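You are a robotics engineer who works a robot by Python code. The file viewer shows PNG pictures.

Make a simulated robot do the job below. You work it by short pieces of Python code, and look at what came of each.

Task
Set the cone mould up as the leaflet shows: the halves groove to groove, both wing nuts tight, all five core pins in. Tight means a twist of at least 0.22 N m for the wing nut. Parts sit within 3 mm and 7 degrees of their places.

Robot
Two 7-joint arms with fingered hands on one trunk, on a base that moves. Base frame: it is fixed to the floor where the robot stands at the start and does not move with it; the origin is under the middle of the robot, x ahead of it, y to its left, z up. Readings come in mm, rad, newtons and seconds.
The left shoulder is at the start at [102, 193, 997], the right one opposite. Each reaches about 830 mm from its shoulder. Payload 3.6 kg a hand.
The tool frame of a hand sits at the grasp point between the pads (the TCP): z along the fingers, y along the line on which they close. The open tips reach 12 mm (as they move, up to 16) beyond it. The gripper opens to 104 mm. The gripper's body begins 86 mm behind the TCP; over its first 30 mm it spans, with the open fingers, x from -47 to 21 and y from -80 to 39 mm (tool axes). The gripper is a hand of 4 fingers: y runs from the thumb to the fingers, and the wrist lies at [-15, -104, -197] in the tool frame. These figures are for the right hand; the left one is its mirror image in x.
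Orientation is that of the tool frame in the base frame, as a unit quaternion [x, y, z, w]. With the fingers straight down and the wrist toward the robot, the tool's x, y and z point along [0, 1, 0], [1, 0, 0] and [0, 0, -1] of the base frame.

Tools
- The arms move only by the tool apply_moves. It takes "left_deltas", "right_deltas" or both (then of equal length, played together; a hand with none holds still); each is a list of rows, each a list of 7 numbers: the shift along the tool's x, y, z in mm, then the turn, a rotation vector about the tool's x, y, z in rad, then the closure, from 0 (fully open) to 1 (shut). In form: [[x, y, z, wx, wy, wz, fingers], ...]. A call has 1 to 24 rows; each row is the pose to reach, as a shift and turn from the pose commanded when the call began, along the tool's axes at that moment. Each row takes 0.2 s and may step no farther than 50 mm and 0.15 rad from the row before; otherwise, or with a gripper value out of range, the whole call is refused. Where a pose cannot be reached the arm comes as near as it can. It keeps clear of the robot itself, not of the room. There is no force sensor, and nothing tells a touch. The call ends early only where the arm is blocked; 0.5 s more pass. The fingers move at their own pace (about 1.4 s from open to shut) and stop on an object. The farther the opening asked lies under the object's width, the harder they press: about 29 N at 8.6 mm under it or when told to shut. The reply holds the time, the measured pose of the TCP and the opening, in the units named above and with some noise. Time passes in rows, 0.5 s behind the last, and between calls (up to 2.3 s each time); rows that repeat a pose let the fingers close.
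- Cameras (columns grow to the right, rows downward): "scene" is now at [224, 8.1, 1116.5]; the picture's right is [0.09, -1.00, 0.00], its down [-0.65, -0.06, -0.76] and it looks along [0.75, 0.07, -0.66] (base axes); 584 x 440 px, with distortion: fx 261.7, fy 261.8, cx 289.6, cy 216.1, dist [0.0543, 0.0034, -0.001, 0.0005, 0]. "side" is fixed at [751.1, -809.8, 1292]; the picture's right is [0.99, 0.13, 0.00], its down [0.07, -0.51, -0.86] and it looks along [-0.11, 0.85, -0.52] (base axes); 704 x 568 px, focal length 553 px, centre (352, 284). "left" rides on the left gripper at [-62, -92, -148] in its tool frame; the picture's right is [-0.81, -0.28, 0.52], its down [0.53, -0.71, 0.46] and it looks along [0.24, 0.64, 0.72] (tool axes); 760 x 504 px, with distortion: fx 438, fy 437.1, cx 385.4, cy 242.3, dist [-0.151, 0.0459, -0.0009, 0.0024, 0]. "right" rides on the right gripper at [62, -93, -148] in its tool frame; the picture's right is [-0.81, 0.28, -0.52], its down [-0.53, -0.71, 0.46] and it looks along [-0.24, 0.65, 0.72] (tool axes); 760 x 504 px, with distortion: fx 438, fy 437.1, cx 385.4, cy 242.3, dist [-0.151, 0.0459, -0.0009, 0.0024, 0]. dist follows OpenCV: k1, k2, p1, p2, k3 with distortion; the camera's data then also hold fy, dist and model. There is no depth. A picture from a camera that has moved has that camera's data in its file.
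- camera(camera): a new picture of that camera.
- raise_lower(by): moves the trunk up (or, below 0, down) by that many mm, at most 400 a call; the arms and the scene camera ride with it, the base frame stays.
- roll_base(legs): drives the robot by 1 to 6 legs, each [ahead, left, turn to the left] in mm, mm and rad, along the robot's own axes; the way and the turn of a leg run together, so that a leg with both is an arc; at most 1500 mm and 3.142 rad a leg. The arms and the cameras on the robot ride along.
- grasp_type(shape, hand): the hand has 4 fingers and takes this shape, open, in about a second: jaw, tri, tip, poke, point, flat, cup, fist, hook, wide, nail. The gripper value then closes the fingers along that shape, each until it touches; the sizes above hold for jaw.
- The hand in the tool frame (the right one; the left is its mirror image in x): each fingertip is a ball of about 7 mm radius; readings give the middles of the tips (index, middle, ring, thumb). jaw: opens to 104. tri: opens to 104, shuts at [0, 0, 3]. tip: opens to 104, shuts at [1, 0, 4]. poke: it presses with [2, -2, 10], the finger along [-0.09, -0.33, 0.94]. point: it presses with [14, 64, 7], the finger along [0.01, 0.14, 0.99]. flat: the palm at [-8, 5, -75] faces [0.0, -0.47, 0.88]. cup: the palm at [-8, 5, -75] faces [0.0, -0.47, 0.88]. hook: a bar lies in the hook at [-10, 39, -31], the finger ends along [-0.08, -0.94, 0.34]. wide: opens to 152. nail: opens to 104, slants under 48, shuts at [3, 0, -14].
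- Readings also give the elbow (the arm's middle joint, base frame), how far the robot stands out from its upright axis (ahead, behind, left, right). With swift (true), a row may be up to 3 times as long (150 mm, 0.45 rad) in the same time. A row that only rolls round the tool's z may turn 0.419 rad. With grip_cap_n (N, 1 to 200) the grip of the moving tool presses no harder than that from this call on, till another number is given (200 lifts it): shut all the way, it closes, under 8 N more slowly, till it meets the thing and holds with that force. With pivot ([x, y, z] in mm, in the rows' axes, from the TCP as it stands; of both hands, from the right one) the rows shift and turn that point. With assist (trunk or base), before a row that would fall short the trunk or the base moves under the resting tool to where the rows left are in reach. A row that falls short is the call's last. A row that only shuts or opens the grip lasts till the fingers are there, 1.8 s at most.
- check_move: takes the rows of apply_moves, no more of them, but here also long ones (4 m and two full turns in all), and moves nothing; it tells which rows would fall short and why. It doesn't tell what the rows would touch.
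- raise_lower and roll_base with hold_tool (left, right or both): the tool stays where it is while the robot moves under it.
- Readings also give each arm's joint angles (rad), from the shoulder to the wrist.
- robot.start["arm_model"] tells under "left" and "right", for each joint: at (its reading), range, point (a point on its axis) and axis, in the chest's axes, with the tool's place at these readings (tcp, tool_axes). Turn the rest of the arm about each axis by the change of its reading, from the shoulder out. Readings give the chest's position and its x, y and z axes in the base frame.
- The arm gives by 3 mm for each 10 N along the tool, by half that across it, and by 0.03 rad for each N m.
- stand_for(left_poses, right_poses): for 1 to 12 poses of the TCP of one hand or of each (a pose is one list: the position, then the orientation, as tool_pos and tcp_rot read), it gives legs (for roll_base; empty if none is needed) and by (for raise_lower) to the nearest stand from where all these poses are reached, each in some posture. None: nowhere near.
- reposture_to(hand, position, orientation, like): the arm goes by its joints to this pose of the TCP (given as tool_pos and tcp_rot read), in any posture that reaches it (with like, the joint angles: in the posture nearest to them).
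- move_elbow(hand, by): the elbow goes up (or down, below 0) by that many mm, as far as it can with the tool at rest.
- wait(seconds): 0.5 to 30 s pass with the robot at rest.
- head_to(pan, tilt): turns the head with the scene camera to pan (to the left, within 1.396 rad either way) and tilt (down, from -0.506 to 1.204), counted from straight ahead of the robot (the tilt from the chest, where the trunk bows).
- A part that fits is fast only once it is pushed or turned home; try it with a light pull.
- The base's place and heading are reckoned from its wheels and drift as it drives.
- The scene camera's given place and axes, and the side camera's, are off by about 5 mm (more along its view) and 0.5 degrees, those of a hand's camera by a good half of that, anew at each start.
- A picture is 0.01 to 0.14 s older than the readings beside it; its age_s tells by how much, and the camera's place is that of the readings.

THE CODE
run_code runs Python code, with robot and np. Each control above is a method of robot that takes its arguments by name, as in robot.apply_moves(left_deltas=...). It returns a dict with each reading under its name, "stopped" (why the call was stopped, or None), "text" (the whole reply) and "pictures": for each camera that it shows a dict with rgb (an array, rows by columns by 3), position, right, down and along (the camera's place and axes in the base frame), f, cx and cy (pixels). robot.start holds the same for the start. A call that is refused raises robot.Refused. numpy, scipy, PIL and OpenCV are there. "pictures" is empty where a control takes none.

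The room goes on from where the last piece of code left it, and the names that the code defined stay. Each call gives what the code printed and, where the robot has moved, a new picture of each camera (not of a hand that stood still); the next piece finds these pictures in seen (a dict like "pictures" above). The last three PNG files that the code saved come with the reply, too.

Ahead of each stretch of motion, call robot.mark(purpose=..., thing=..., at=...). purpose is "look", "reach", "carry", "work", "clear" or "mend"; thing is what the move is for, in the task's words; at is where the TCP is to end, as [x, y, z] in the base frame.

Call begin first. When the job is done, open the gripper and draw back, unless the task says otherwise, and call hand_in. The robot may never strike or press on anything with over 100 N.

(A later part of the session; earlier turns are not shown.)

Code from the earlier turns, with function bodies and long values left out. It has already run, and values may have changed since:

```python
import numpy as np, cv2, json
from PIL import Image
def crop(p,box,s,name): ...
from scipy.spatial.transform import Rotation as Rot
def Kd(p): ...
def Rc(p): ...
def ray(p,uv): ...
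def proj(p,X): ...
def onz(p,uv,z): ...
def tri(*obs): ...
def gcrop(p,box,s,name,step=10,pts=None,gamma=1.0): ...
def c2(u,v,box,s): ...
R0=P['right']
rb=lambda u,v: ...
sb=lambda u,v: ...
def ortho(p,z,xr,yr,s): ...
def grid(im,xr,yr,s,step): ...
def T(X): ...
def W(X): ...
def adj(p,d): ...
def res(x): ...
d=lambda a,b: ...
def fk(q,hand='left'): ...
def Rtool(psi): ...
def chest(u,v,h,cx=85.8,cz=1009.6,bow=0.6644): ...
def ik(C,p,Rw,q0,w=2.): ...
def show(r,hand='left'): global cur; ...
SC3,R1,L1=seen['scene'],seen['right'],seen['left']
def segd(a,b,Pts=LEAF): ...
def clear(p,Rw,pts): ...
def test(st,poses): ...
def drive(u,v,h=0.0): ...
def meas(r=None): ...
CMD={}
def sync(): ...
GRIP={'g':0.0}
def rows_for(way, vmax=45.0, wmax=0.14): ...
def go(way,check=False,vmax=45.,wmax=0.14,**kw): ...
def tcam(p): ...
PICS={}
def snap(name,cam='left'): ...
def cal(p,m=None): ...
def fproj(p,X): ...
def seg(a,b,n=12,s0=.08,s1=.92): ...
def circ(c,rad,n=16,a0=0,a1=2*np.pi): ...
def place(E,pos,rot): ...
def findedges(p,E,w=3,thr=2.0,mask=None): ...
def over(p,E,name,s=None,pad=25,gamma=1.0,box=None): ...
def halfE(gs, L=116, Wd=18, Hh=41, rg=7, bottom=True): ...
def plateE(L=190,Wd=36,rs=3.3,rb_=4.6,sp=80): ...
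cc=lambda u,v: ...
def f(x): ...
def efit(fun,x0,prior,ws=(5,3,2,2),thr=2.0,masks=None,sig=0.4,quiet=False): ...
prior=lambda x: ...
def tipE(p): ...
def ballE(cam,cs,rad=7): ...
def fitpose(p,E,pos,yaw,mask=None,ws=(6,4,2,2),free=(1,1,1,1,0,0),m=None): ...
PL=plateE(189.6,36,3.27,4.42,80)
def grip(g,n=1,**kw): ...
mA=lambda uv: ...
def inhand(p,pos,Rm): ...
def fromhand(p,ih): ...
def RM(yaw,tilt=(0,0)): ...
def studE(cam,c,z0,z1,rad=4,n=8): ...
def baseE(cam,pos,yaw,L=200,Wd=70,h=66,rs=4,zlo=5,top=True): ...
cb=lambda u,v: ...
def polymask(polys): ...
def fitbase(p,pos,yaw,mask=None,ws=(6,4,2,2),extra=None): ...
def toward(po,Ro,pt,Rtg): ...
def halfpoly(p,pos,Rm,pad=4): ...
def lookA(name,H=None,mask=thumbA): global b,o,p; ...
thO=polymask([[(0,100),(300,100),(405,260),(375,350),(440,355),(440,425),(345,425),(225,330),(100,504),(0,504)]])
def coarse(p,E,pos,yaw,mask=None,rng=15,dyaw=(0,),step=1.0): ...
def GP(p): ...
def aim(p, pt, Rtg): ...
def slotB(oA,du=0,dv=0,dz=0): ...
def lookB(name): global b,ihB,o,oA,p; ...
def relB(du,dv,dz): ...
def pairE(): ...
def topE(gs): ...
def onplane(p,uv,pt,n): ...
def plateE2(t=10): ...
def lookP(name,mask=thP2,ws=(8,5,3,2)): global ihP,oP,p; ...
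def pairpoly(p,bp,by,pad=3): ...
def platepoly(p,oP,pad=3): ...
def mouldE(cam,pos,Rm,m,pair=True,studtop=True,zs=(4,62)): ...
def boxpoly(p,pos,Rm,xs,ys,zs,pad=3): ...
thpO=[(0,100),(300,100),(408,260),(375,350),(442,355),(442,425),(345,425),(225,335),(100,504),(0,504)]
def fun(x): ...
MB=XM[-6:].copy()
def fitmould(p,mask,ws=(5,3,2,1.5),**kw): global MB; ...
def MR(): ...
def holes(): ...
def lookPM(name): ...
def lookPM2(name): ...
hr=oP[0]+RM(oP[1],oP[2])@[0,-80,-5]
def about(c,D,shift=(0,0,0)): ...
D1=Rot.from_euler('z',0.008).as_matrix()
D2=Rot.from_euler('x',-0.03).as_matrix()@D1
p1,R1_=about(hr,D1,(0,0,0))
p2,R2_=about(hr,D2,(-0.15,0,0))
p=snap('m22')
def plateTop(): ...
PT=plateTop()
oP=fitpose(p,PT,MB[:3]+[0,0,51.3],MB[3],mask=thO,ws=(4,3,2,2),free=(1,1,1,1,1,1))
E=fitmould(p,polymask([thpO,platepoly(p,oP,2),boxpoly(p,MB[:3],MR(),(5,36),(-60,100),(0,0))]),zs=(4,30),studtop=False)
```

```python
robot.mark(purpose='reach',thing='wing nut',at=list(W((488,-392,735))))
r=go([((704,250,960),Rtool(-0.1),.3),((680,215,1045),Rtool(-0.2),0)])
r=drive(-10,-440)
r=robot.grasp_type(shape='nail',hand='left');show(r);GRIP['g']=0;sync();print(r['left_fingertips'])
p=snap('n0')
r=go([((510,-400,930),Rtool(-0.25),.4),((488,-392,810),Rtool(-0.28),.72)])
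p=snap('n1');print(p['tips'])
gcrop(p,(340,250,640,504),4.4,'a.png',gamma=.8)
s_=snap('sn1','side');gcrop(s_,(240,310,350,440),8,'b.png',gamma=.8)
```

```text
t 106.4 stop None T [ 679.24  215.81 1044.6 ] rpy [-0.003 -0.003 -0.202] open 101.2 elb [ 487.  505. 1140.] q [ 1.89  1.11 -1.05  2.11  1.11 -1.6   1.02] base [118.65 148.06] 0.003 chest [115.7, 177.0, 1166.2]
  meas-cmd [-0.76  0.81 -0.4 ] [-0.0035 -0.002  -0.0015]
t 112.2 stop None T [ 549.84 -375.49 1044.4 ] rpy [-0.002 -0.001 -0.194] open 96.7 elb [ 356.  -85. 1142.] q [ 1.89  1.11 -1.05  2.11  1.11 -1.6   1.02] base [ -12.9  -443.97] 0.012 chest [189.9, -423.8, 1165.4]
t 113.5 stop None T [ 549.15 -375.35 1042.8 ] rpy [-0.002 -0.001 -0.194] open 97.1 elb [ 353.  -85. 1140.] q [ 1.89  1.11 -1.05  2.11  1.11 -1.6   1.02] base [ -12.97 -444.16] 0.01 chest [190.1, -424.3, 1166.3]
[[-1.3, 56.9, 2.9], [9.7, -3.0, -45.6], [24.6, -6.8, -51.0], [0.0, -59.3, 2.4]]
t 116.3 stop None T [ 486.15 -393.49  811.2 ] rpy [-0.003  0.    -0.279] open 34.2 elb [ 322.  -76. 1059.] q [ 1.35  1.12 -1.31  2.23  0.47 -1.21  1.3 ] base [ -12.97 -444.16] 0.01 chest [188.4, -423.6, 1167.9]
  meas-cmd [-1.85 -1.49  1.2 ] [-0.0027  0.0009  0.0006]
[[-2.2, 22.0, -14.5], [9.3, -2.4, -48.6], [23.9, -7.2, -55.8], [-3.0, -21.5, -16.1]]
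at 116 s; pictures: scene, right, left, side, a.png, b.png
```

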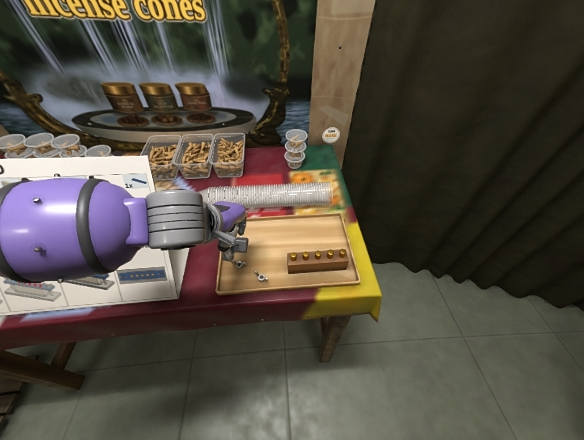

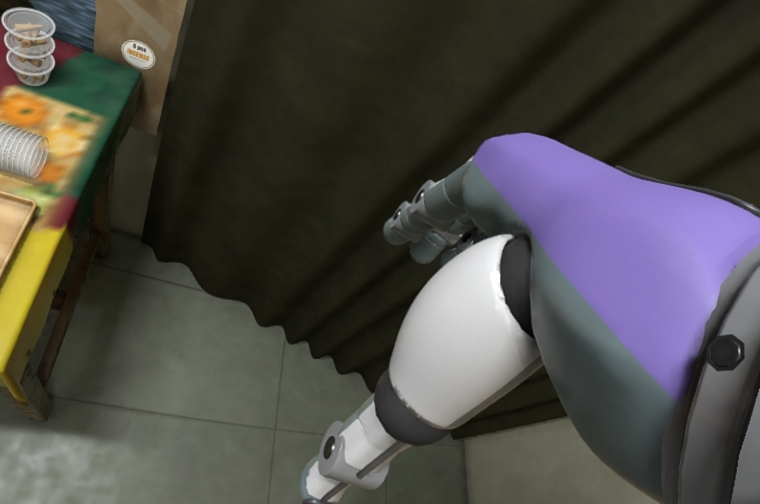

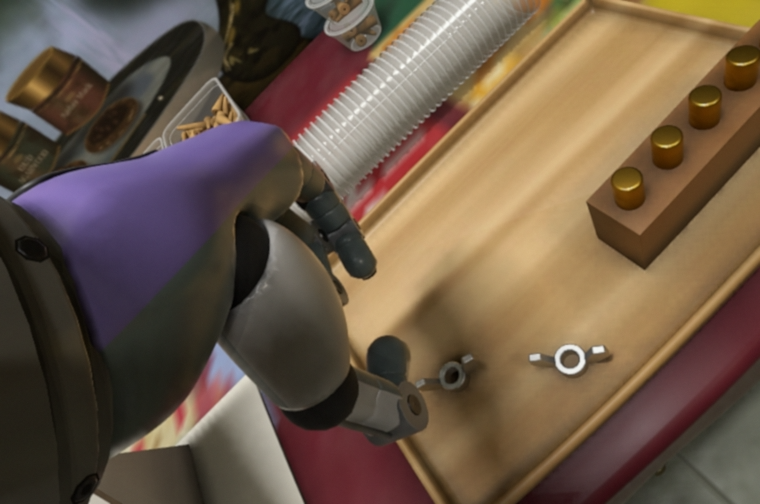

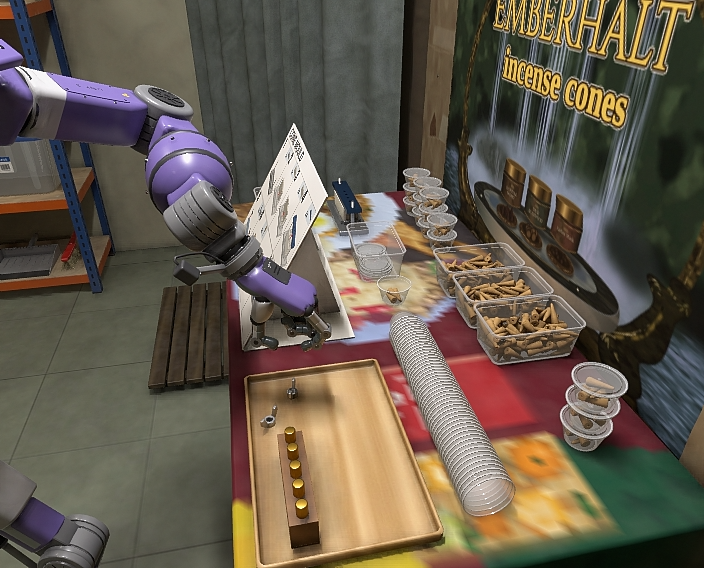

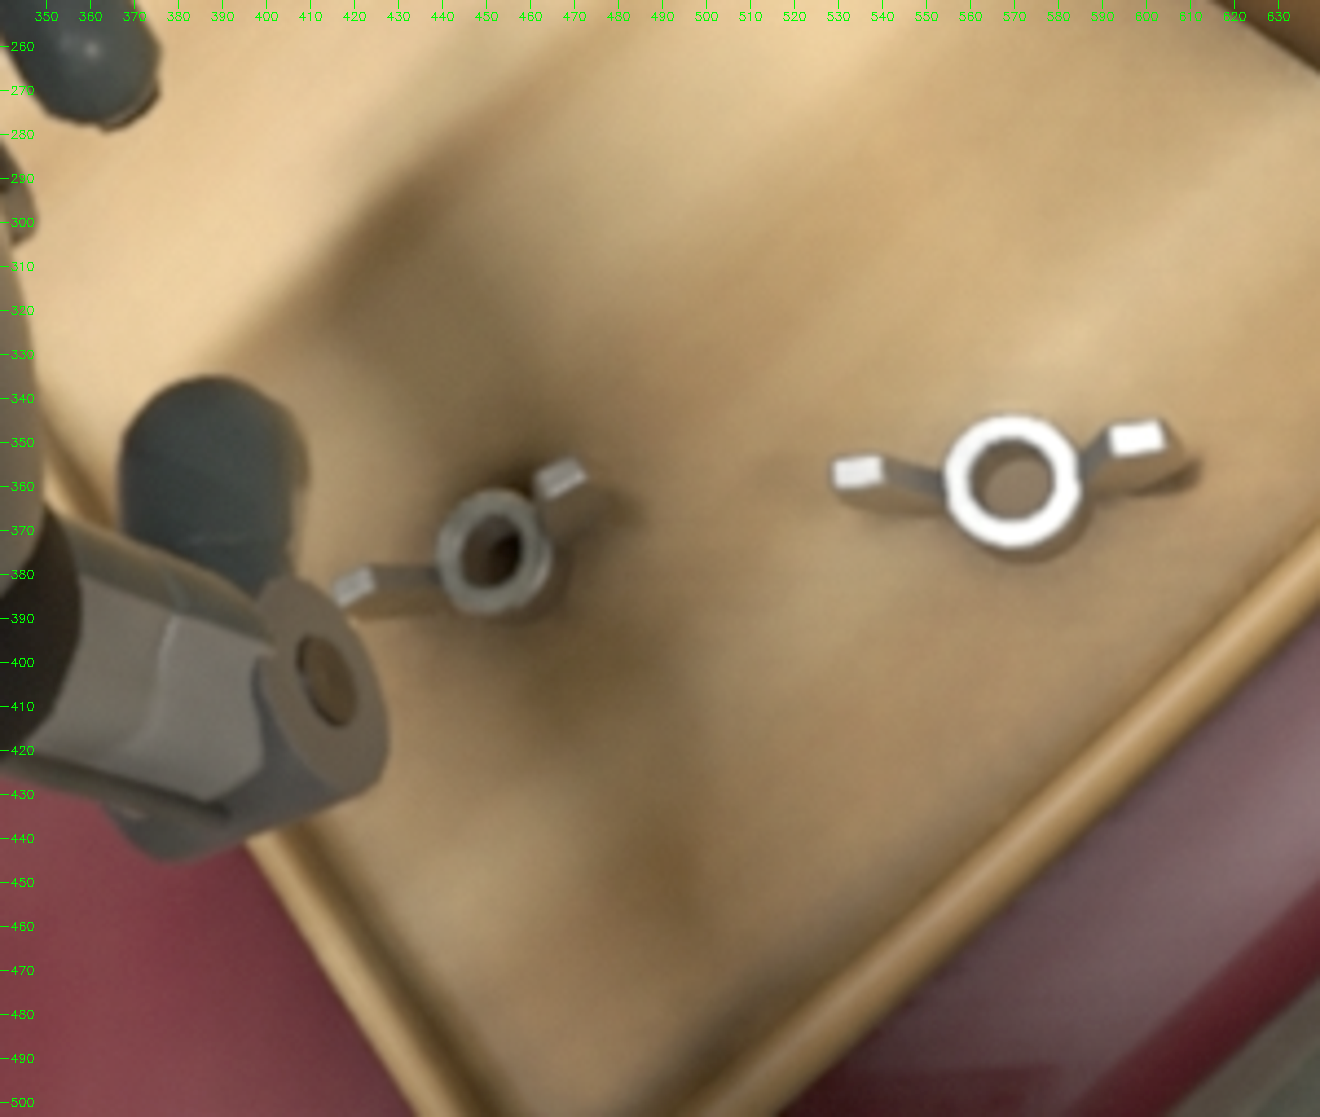

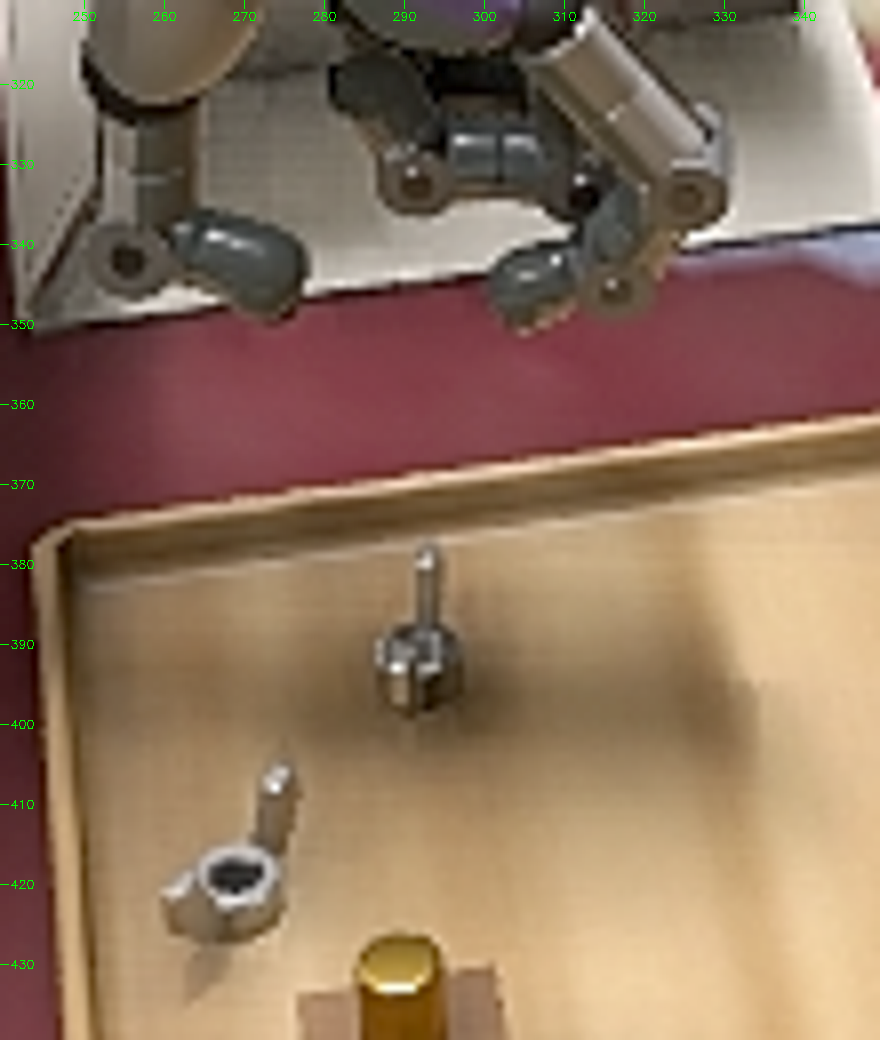

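```python
def nutE(ro=7.7,ri=4.3,hh=8,w0=12,w1=18,wt=1.7,wh=18.5):  # origin bottom centre; wings along local y
    E=[circ((0,0,hh),ri,16),circ((0,0,hh),ro,9,-1.1,1.1),circ((0,0,hh),ro,9,np.pi-1.1,np.pi+1.1)]
    for s in(-1,1):
        for k in(-1,1):E.append(seg((k*wt,s*w0,wh),(k*wt,s*w1,wh),3,.25,.75))
        for w in(w0,w1):E.append(seg((-wt,s*w,wh),(wt,s*w,wh),2,.35,.65))
    return np.vstack(E)
p=PICS['n1']
n1=onz(p,(451.8,374.8),733.7);n2=onz(p,(569.6,359),733.7);print(n1,n2)
for uv in [(419.7,382.7),(467,358),(534.4,356.8),(598,349)]: print(onz(p,uv,744.2))
r0=tcam(R0);r1=tcam(R1)
x0=np.r_[n1[:2],-.283,n2[:2],-.66,725.7,7.7,4.3,8,12,18,1.7,18.5]
def fun(x):
    E=nutE(*x[7:14]);return [(p,np.vstack([place(E,np.r_[x[0:2],x[6]],x[2]),place(E,np.r_[x[3:5],x[6]],x[5])]))]
x,sd=efit(fun,x0,lambda x:(x-x0)/[3,3,.1,3,3,.1,.5,1,1,1,2,2,.5,2],ws=(3,2,2,1.5));print(np.array2string(x,precision=3),sd)
XN=x.copy();over(*fun(x)[0],'a.png')
tips=GP(p)+np.array(p['tips'])@p['R'].T
over(p,ballE(p,tips[[0,3]]),'b.png',gamma=.6,pad=40)
```

```text
[ 486.69 -388.72  733.7 ] [ 448.54 -439.68  733.7 ]
[ 491.32 -373.94  744.2 ]
[ 482.71 -402.52  744.2 ]
[ 458.1  -428.08  744.2 ]
[ 439.41 -451.56  744.2 ]
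n 107 med px 0.155
[ 486.907 -388.219   -0.286  448.712 -439.727   -0.675  725.706    7.508    4.75     8.014   12.285   17.529    1.57    18.534] [0.48 0.19 0.01 0.31 0.07 0.   0.5  0.05 0.05 0.89 0.1  0.11 0.05 0.86]
at 116 s; pictures: a.png, b.png
```

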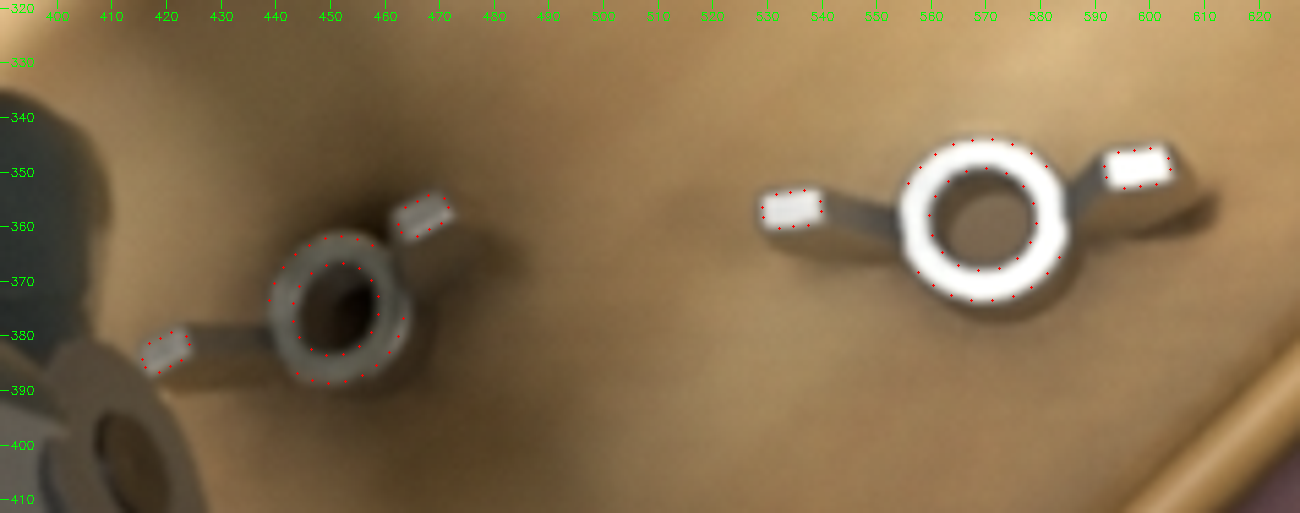

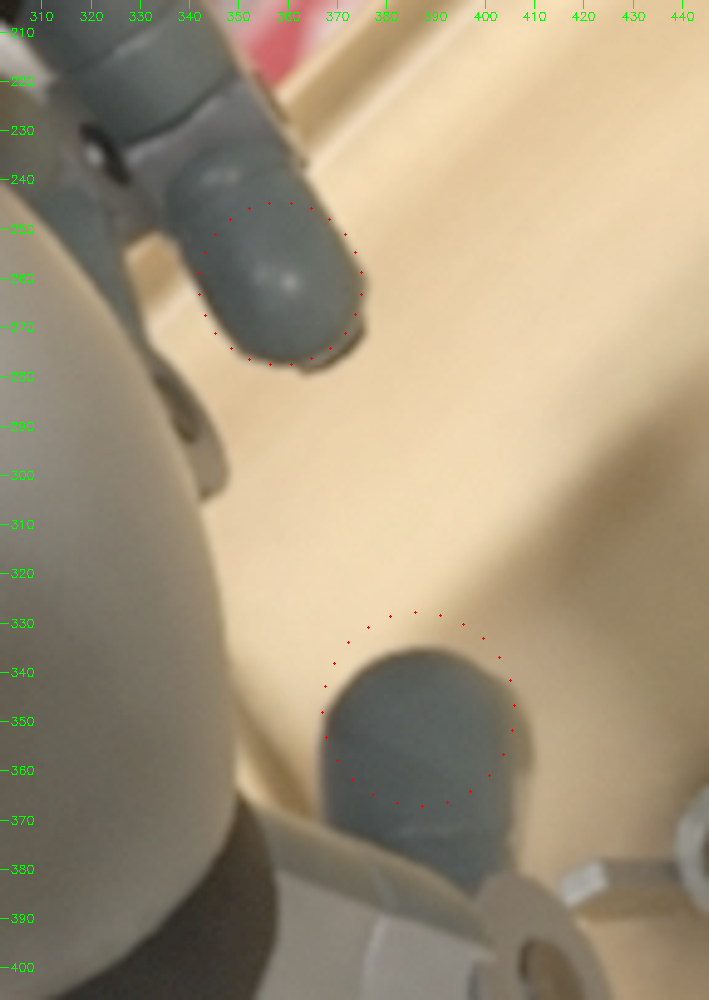

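```python
NUT=nutE(*XN[7:14])
nut=np.r_[XN[0:2],725.7];nyaw=XN[2]
Rg=Rtool(nyaw)
pp,RR=aim(p,nut+[0,0,9+6]-Rg@[-2.6,-0.5,-15],Rg)
r=go([(pp+[0,0,25],RR,.75,2),(pp,RR,.75,2)])
p=snap('n2');print(p['tips'])
thN=polymask([[(0,100),(300,100),(385,260),(378,285),(350,290),(350,325),(410,325),(430,400),(420,445),(345,445),(225,330),(100,504),(0,504)]])
o2=fitpose(p,NUT,np.r_[XN[3:5],725.7],XN[5],ws=(6,3,2,2))
nut=nut+o2[0]-np.r_[XN[3:5],725.7]
tips=GP(p)+np.array(p['tips'])@p['R'].T;print((tips-nut)@RM(nyaw))
over(p,np.vstack([place(NUT,nut,nyaw),ballE(p,tips[[0,3]]),o2[3][0][1]]),'a.png',gamma=.6,pad=30)
s_=snap('sn2','side');gcrop(s_,(245,355,345,440),11,'b.png',gamma=.7)
```

```text
t 117.6 stop None T [ 487.49 -381.15  725.8 ] rpy [ 0.004  0.001 -0.289] open 25.9 elb [ 317.  -81. 1032.] q [ 1.23  1.07 -1.4   2.04  0.27 -1.03  1.37] base [ -12.97 -444.16] 0.01 chest [188.3, -425.4, 1164.7]
  meas-cmd [-0.36  0.75  2.82] [ 0.0018  0.0009 -0.0024]
[[-3.0, 20.1, -13.0], [8.9, -4.7, -47.0], [25.8, -7.3, -55.3], [-2.4, -20.8, -15.0]]
n 54 med px 0.314
 pos [ 449.01 -440.67  725.24] yaw -0.6744 tilt 0.0000 0.0000 sd [0.178 0.072 0.354 0.003 0.    0.   ]
[[ 21.21   1.49  14.35]
 [ -3.51  13.31  48.44]
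 [ -6.05  30.19  56.81]
 [-19.69   2.2   16.41]]
at 118 s; pictures: scene, left, side, a.png, b.png
```

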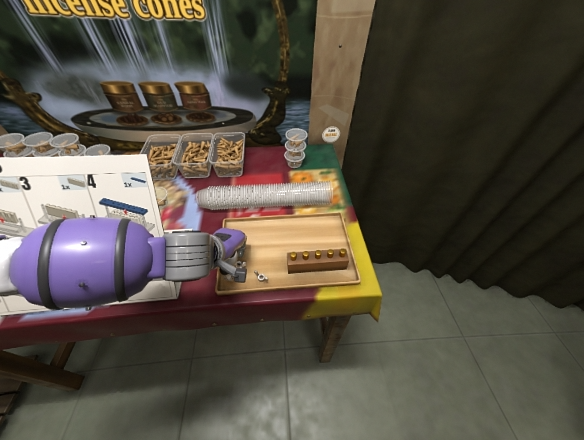

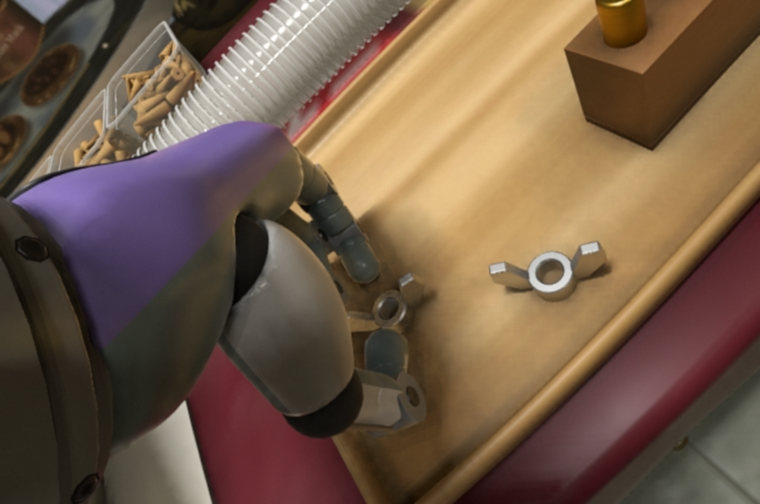

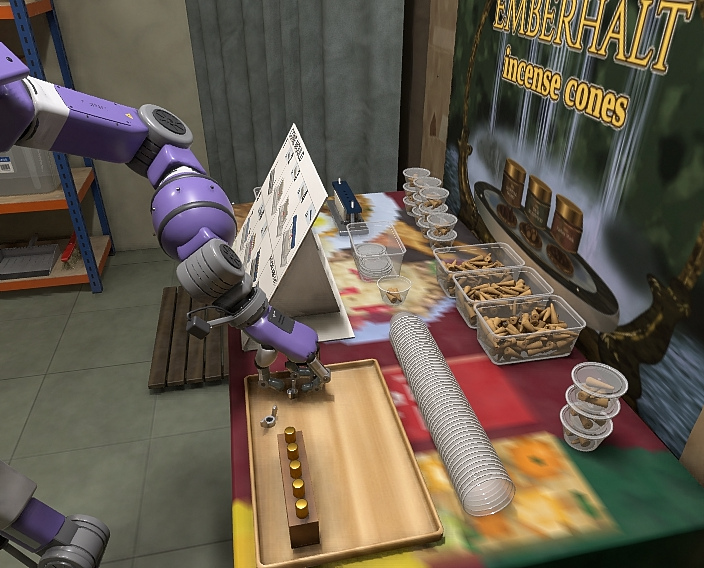

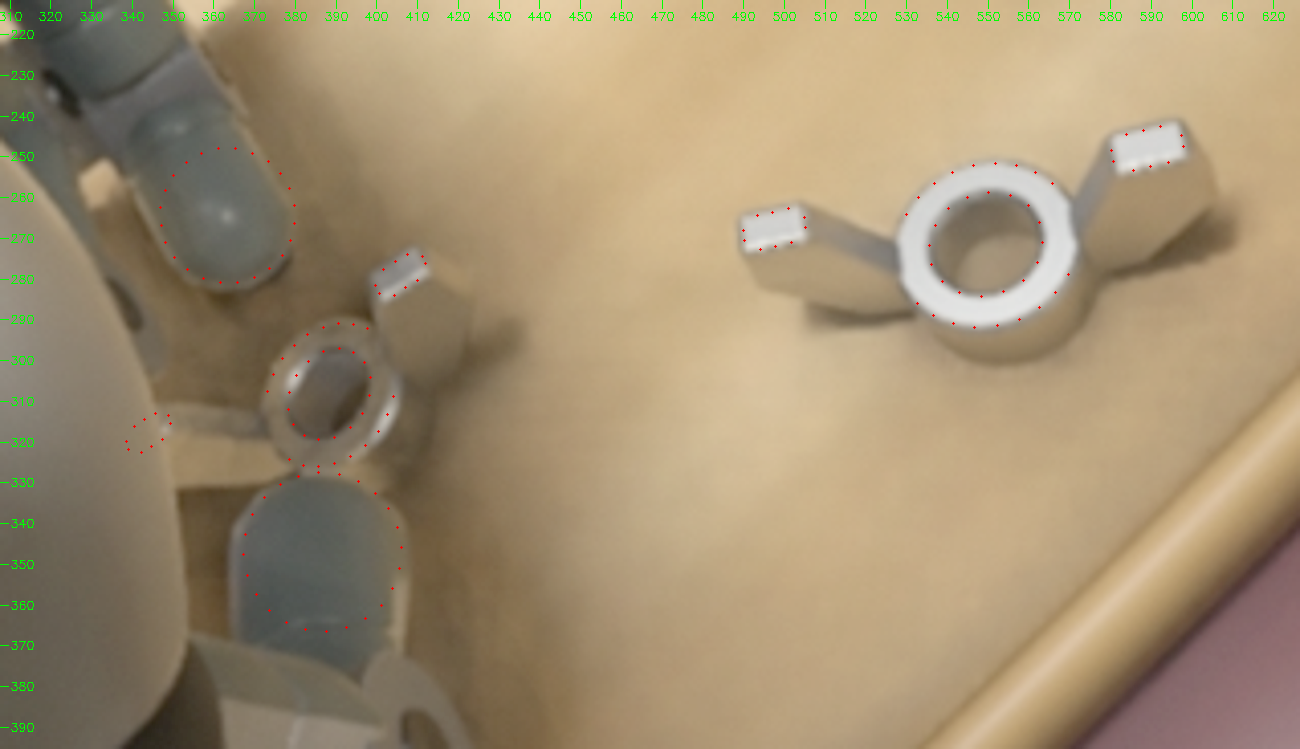

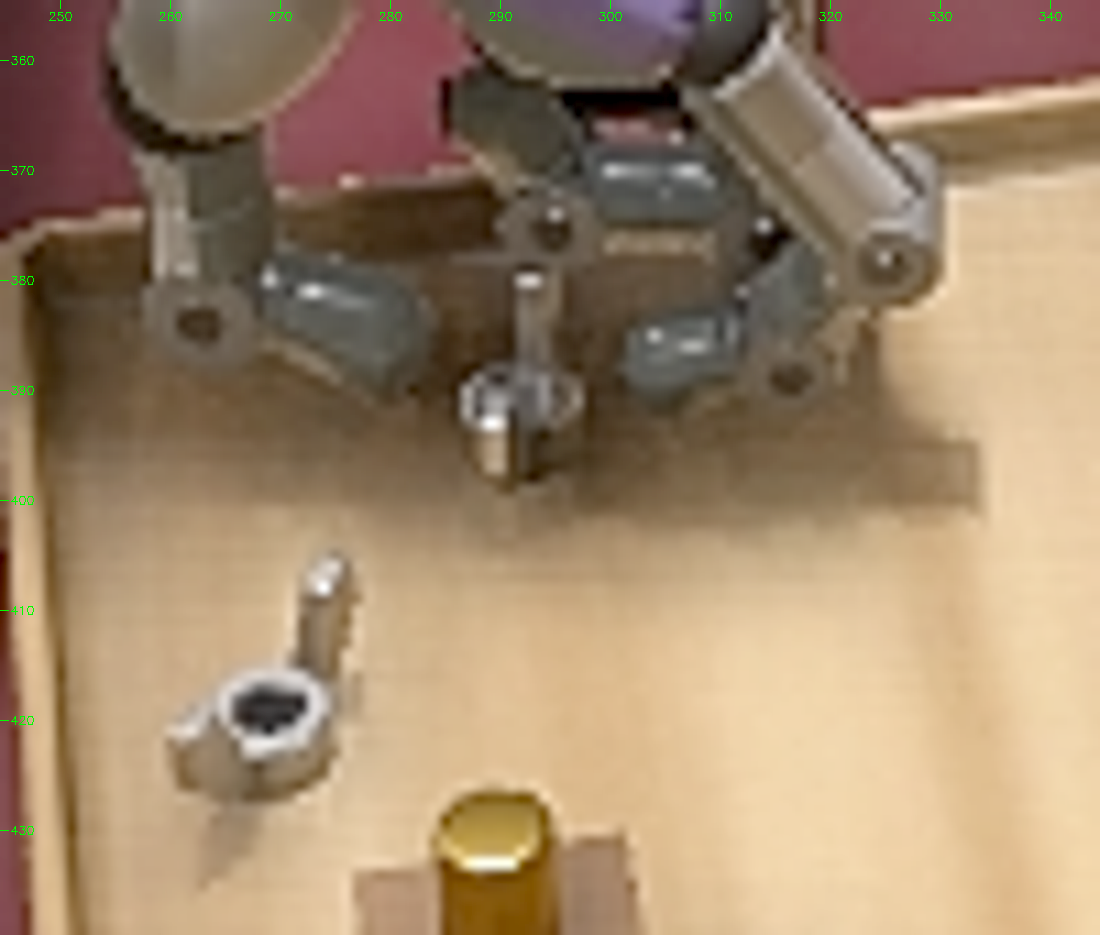

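```python
x0=np.r_[XN[3:5],725.7,XN[5],o2[0],o2[1],XN[7:14]]
def fun(x):
    E=nutE(*x[8:15]);return [(PICS['n1'],place(E,x[0:3],x[3])),(PICS['n2'],place(E,x[4:7],x[7]))]
x,sd=efit(fun,x0,lambda x:(x-x0)/[3,3,.7,.1,3,3,.7,.1,1,1,.3,2,2,.5,2],ws=(3,2,2,1.5));print(np.array2string(x,precision=3),sd)
NP_=x[8:15].copy();NUT=nutE(*NP_)
mid=CMD['p']+CMD['R']@[-2.6,0,-14]
D=CMD['R']@Rot.from_rotvec([-.04,0,0]).as_matrix()@CMD['R'].T
pp,RR=about(mid,D,RM(nyaw)@[-0.6,-1.8,-7.8])
r=go([(pp+[0,0,3],RR,.75,1),(pp,RR,.75,2)])
p=snap('n3');o2=fitpose(p,NUT,o2[0],o2[1],ws=(4,3,2,2))
nut=np.r_[XN[0:2],725.7]+o2[0]-np.r_[XN[3:5],725.7]
tips=GP(p)+np.array(p['tips'])@p['R'].T;print((tips-nut)@RM(nyaw))
r=grip(1.0,grip_cap_n=6);print(r['left_fingertips'])
p=snap('n4');o2=fitpose(p,NUT,o2[0],o2[1],ws=(4,3,2,2))
nut=np.r_[XN[0:2],725.7]+o2[0]-np.r_[XN[3:5],725.7]
tips=GP(p)+np.array(p['tips'])@p['R'].T;print((tips-nut)@RM(nyaw))
over(p,np.vstack([place(NUT,nut,nyaw),ballE(p,tips[[0,3]])]),'a.png',gamma=.6,pad=30)
s_=snap('sn4','side');gcrop(s_,(245,355,345,440),11,'b.png',gamma=.7)
```

```text
n 108 med px 0.084
[ 448.752 -439.729  725.564   -0.675  448.899 -440.637  725.46    -0.675    7.397    4.879    8.029   12.433   17.486    1.523   18.521] [0.22 0.06 0.63 0.   0.27 0.1  0.5  0.   0.04 0.03 0.29 0.07 0.08 0.03 0.29]
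t 118.7 stop None T [ 489.19 -383.86  718.7 ] rpy [ 0.005 -0.04  -0.289] open 25.9 elb [ 311.  -79. 1023.] q [ 1.2   1.06 -1.4   2.03  0.18 -1.02  1.41] base [ -12.97 -444.16] 0.012 chest [188.0, -425.5, 1164.7]
  meas-cmd [ 1.89 -0.25  3.51] [ 0.0019 -0.0002 -0.0023]
n 54 med px 0.095
 pos [ 448.21 -439.67  725.08] yaw -0.6772 tilt 0.0000 0.0000 sd [0.164 0.06  0.285 0.003 0.    0.   ]
[[ 22.24  -0.94   9.27]
 [ -2.93  11.36  44.06]
 [ -6.74  27.74  50.59]
 [-18.71  -0.23   9.65]]
t 120.3 stop None T [ 487.71 -383.87  717.5 ] rpy [ 0.003 -0.038 -0.289] open 11.4 elb [ 311.  -79. 1023.] q [ 1.2   1.06 -1.4   2.03  0.18 -1.02  1.41] base [ -12.97 -444.16] 0.01 chest [188.0, -425.5, 1164.7]
  meas-cmd [ 0.41 -0.26  2.31] [ 0.001   0.0016 -0.0023]
[[-3.3, 11.8, -13.6], [8.5, -3.4, -53.0], [25.0, -6.8, -60.3], [-3.1, -15.3, -15.3]]
n 54 med px 0.074
 pos [ 449.02 -439.88  725.51] yaw -0.6739 tilt 0.0000 0.0000 sd [0.167 0.06  0.285 0.003 0.    0.   ]
[[ 12.98  -1.84   8.27]
 [ -3.68   9.88  47.1 ]
 [ -7.31  26.36  54.32]
 [-14.16  -1.57   8.94]]
at 120 s; pictures: scene, left, side, a.png, b.png
```

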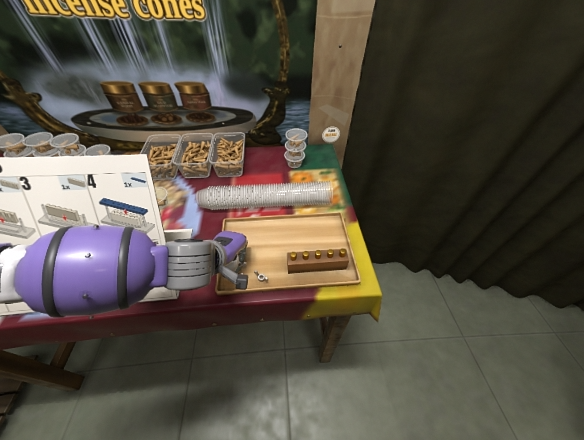

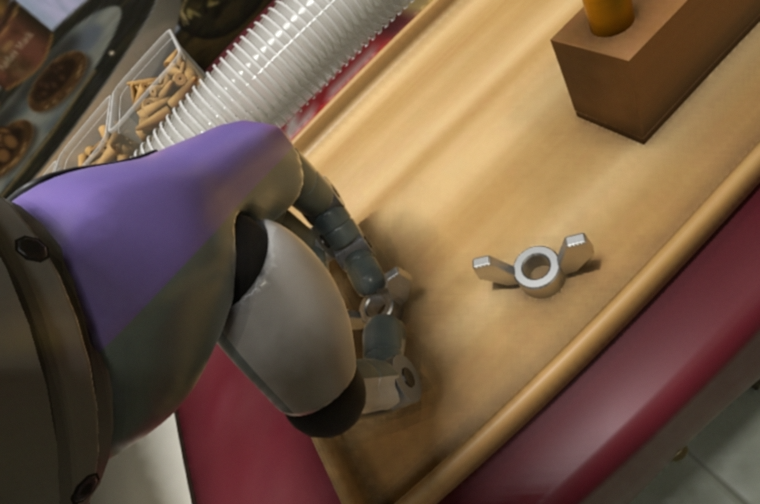

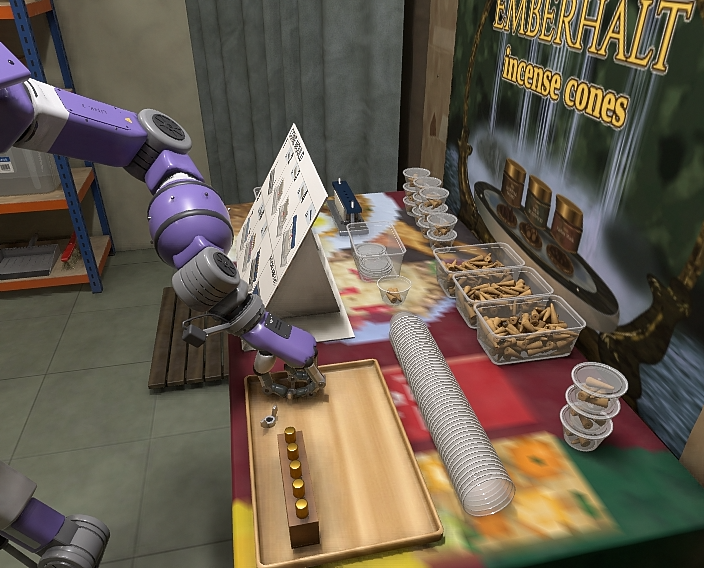

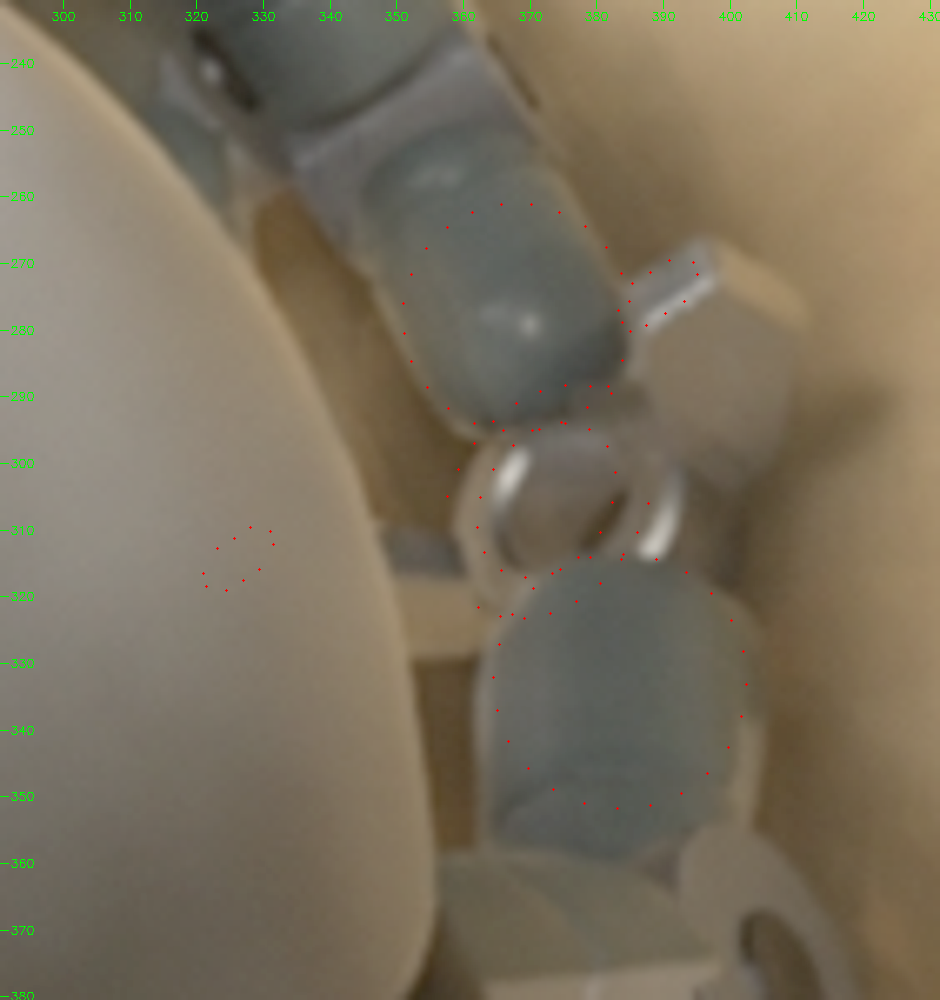

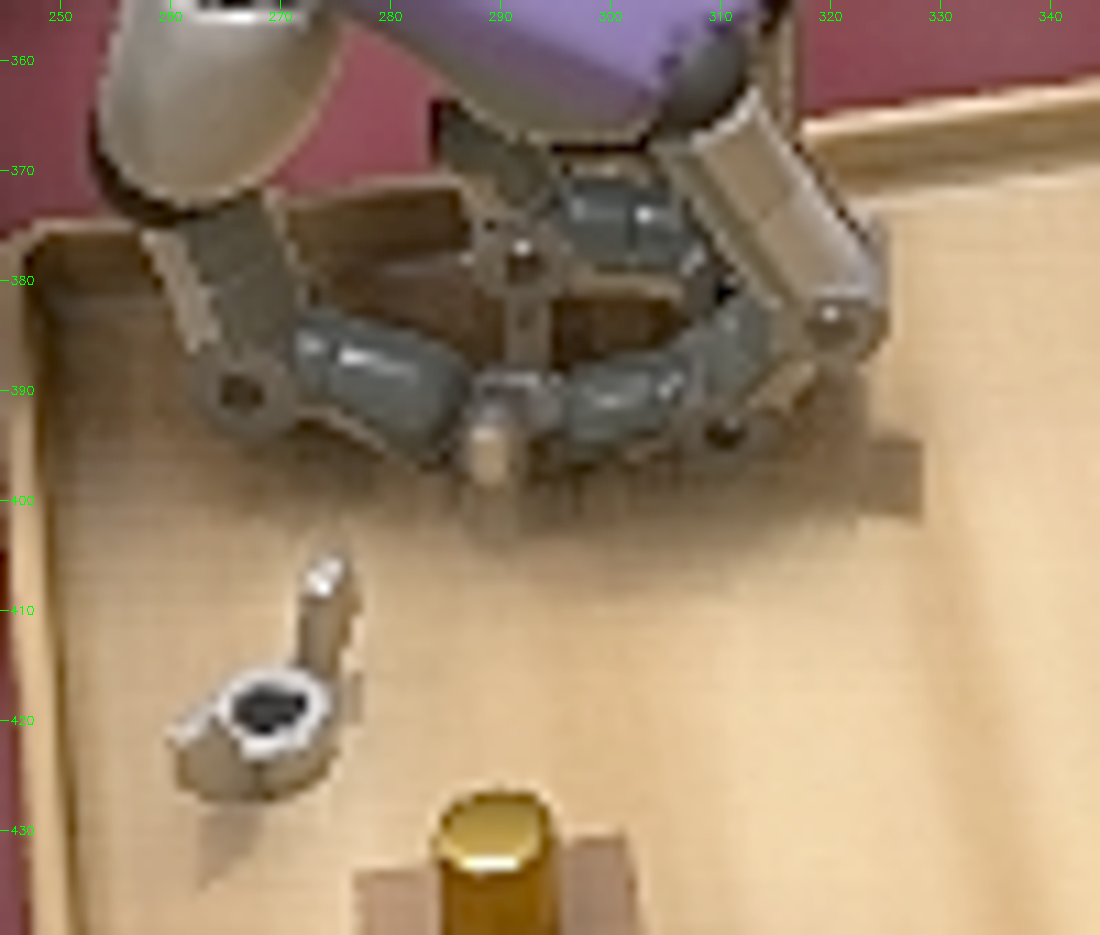

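```python
robot.mark(purpose='carry',thing='wing nut',at=list(W((694,314,795))))
ihN=inhand(p,nut,RM(nyaw))
c0=CMD['p'].copy()
r=go([(c0+[0,0,8],CMD['R'],1,1),(c0+[0,0,16],CMD['R'],1,1),(c0+[0,0,24],CMD['R'],1,1)])
p=snap('n5');print(p['tips'])
pos,Rm=fromhand(p,ihN)
over(p,place(NUT,pos,Rm),'a.png',gamma=.6,box=(330,240,430,340))
s_=snap('sn5','side');gcrop(s_,(245,345,345,430),11,'b.png',gamma=.7)
```

```text
t 121.3 stop None T [ 486.5  -383.98  739.9 ] rpy [ 0.002 -0.037 -0.288] open 10.6 elb [ 316.  -78. 1035.] q [ 1.25  1.09 -1.41  2.09  0.23 -1.06  1.4 ] base [ -12.97 -444.16] 0.01 chest [188.6, -424.8, 1165.5]
  meas-cmd [-0.8  -0.37  0.71] [ 0.0001  0.0034 -0.0009]
[[-3.0, 12.1, -12.6], [9.5, -2.9, -60.2], [24.2, -4.6, -64.3], [-2.2, -13.8, -14.6]]
at 121 s; pictures: scene, left, side, a.png, b.png
```

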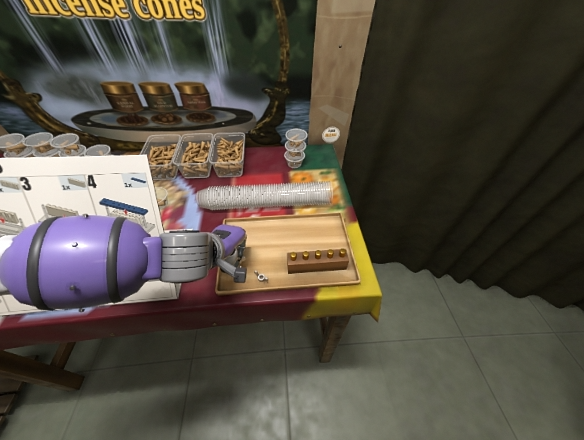

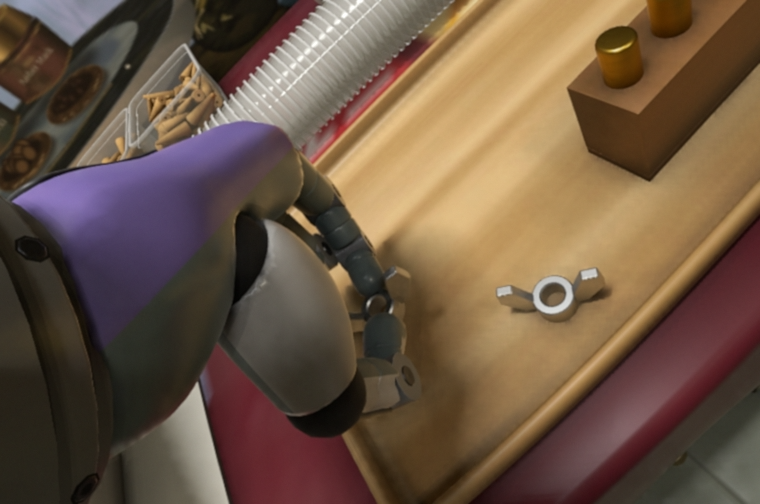

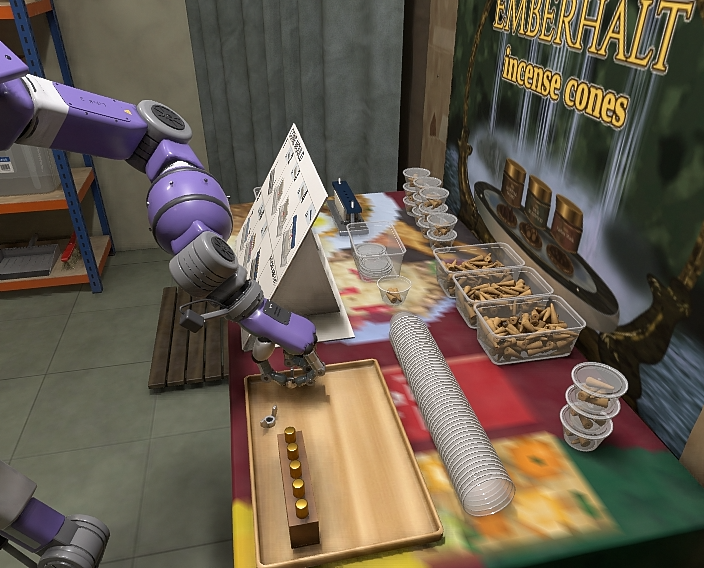

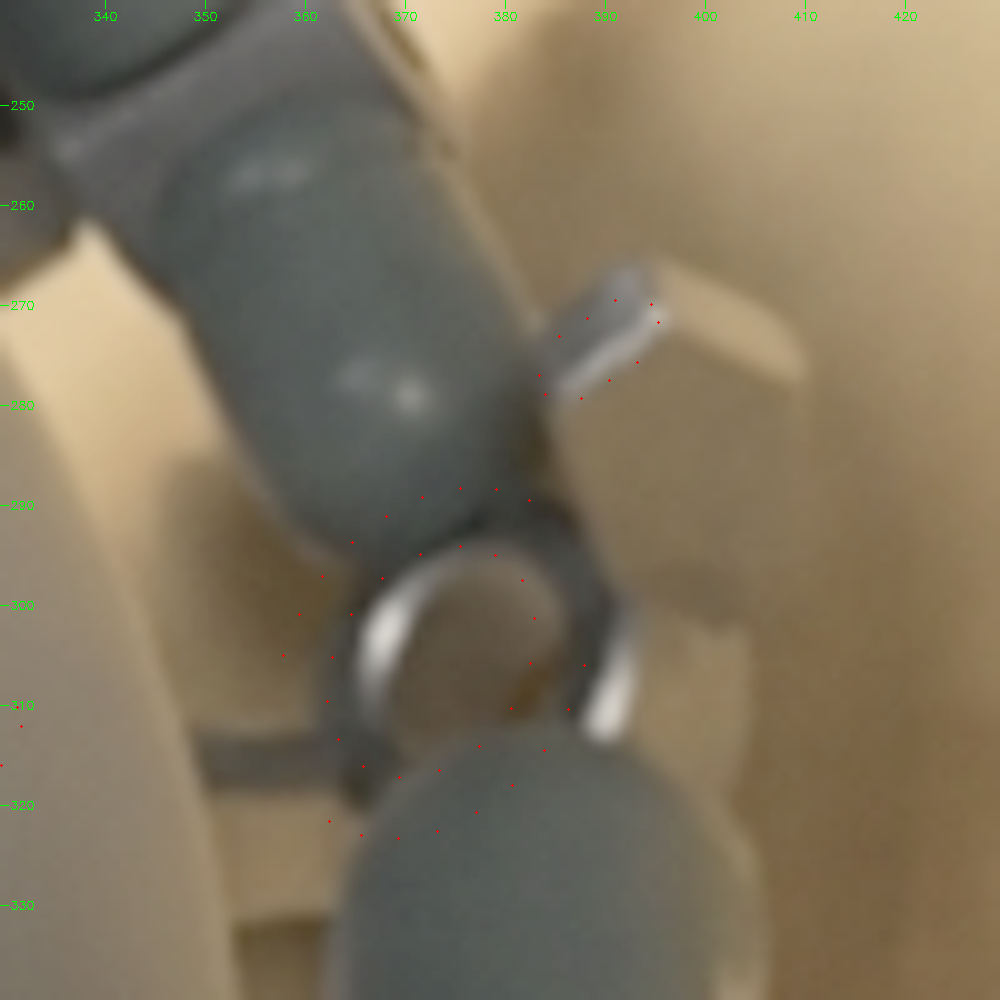

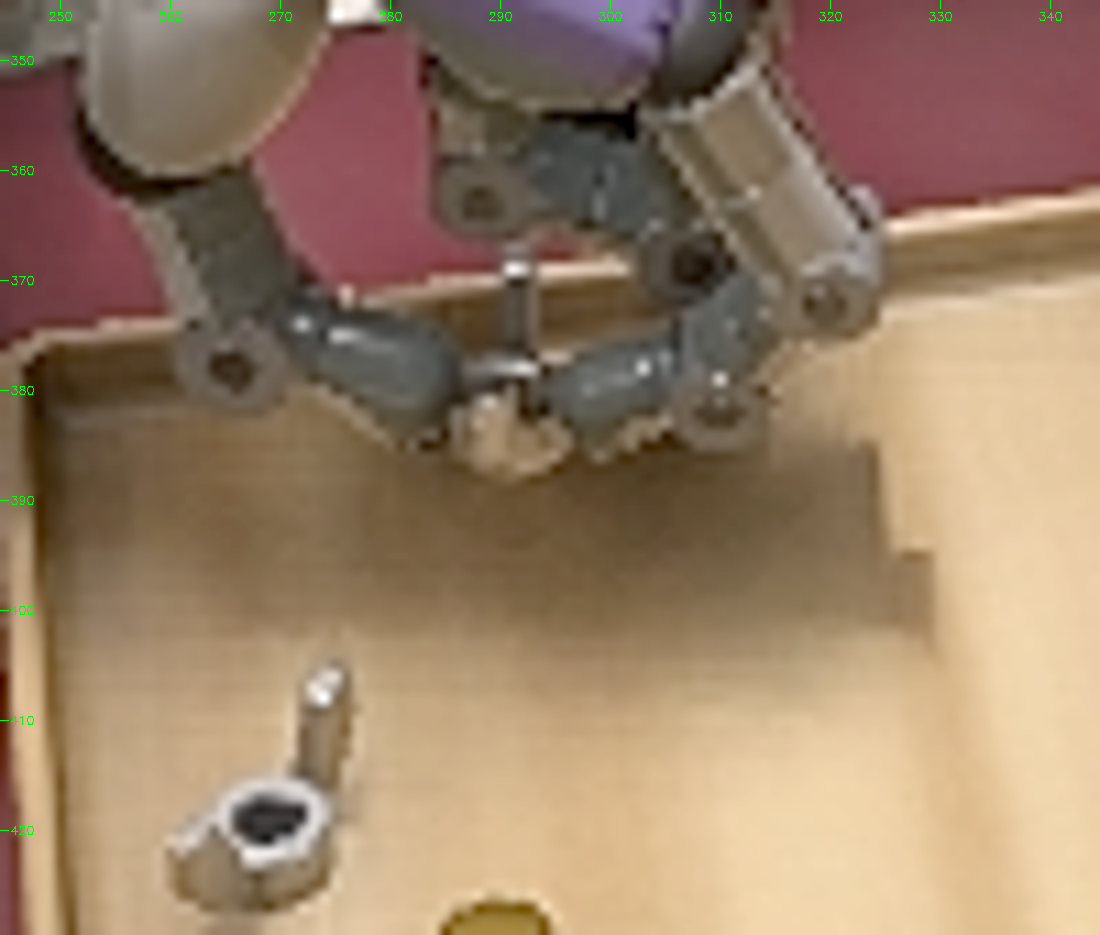

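```python
p3=PICS['n3'];o3=fitpose(p3,NUT,o2[0],o2[1],ws=(3,2,2))
gcrop(p3,(465,220,610,310),9,'a.png',gamma=1.3)
Rn=RM(o3[1])
g=np.zeros((300,500,3),np.uint8)
ys,zs=np.meshgrid(np.arange(25,-25,-.1),np.arange(25,-5,-.1))
X=np.c_[np.full(ys.size,-1.6),ys.ravel(),zs.ravel()]@Rn.T+o3[0]
uv=fproj(p3,X);im=cv2.remap(p3['rgb'],uv[:,0].reshape(ys.shape).astype(np.float32),uv[:,1].reshape(ys.shape).astype(np.float32),cv2.INTER_CUBIC)
im=cv2.resize(im,None,fx=2.5,fy=2.5)
for y in range(-20,21,5):cv2.putText(im,str(y),(int((25-y)*25)-5,740),0,.5,(0,255,0),1);cv2.line(im,(int((25-y)*25),745),(int((25-y)*25),750),(0,255,0))
for z in range(0,21,5):cv2.putText(im,str(z),(2,int((25-z)*25)+4),0,.5,(0,255,0),1)
Image.fromarray(im).save('b.png')
```

```text
n 54 med px 0.095
 pos [ 448.21 -439.67  725.08] yaw -0.6772 tilt 0.0000 0.0000 sd [0.164 0.06  0.285 0.003 0.    0.   ]
at 121 s; pictures: a.png, b.png
```

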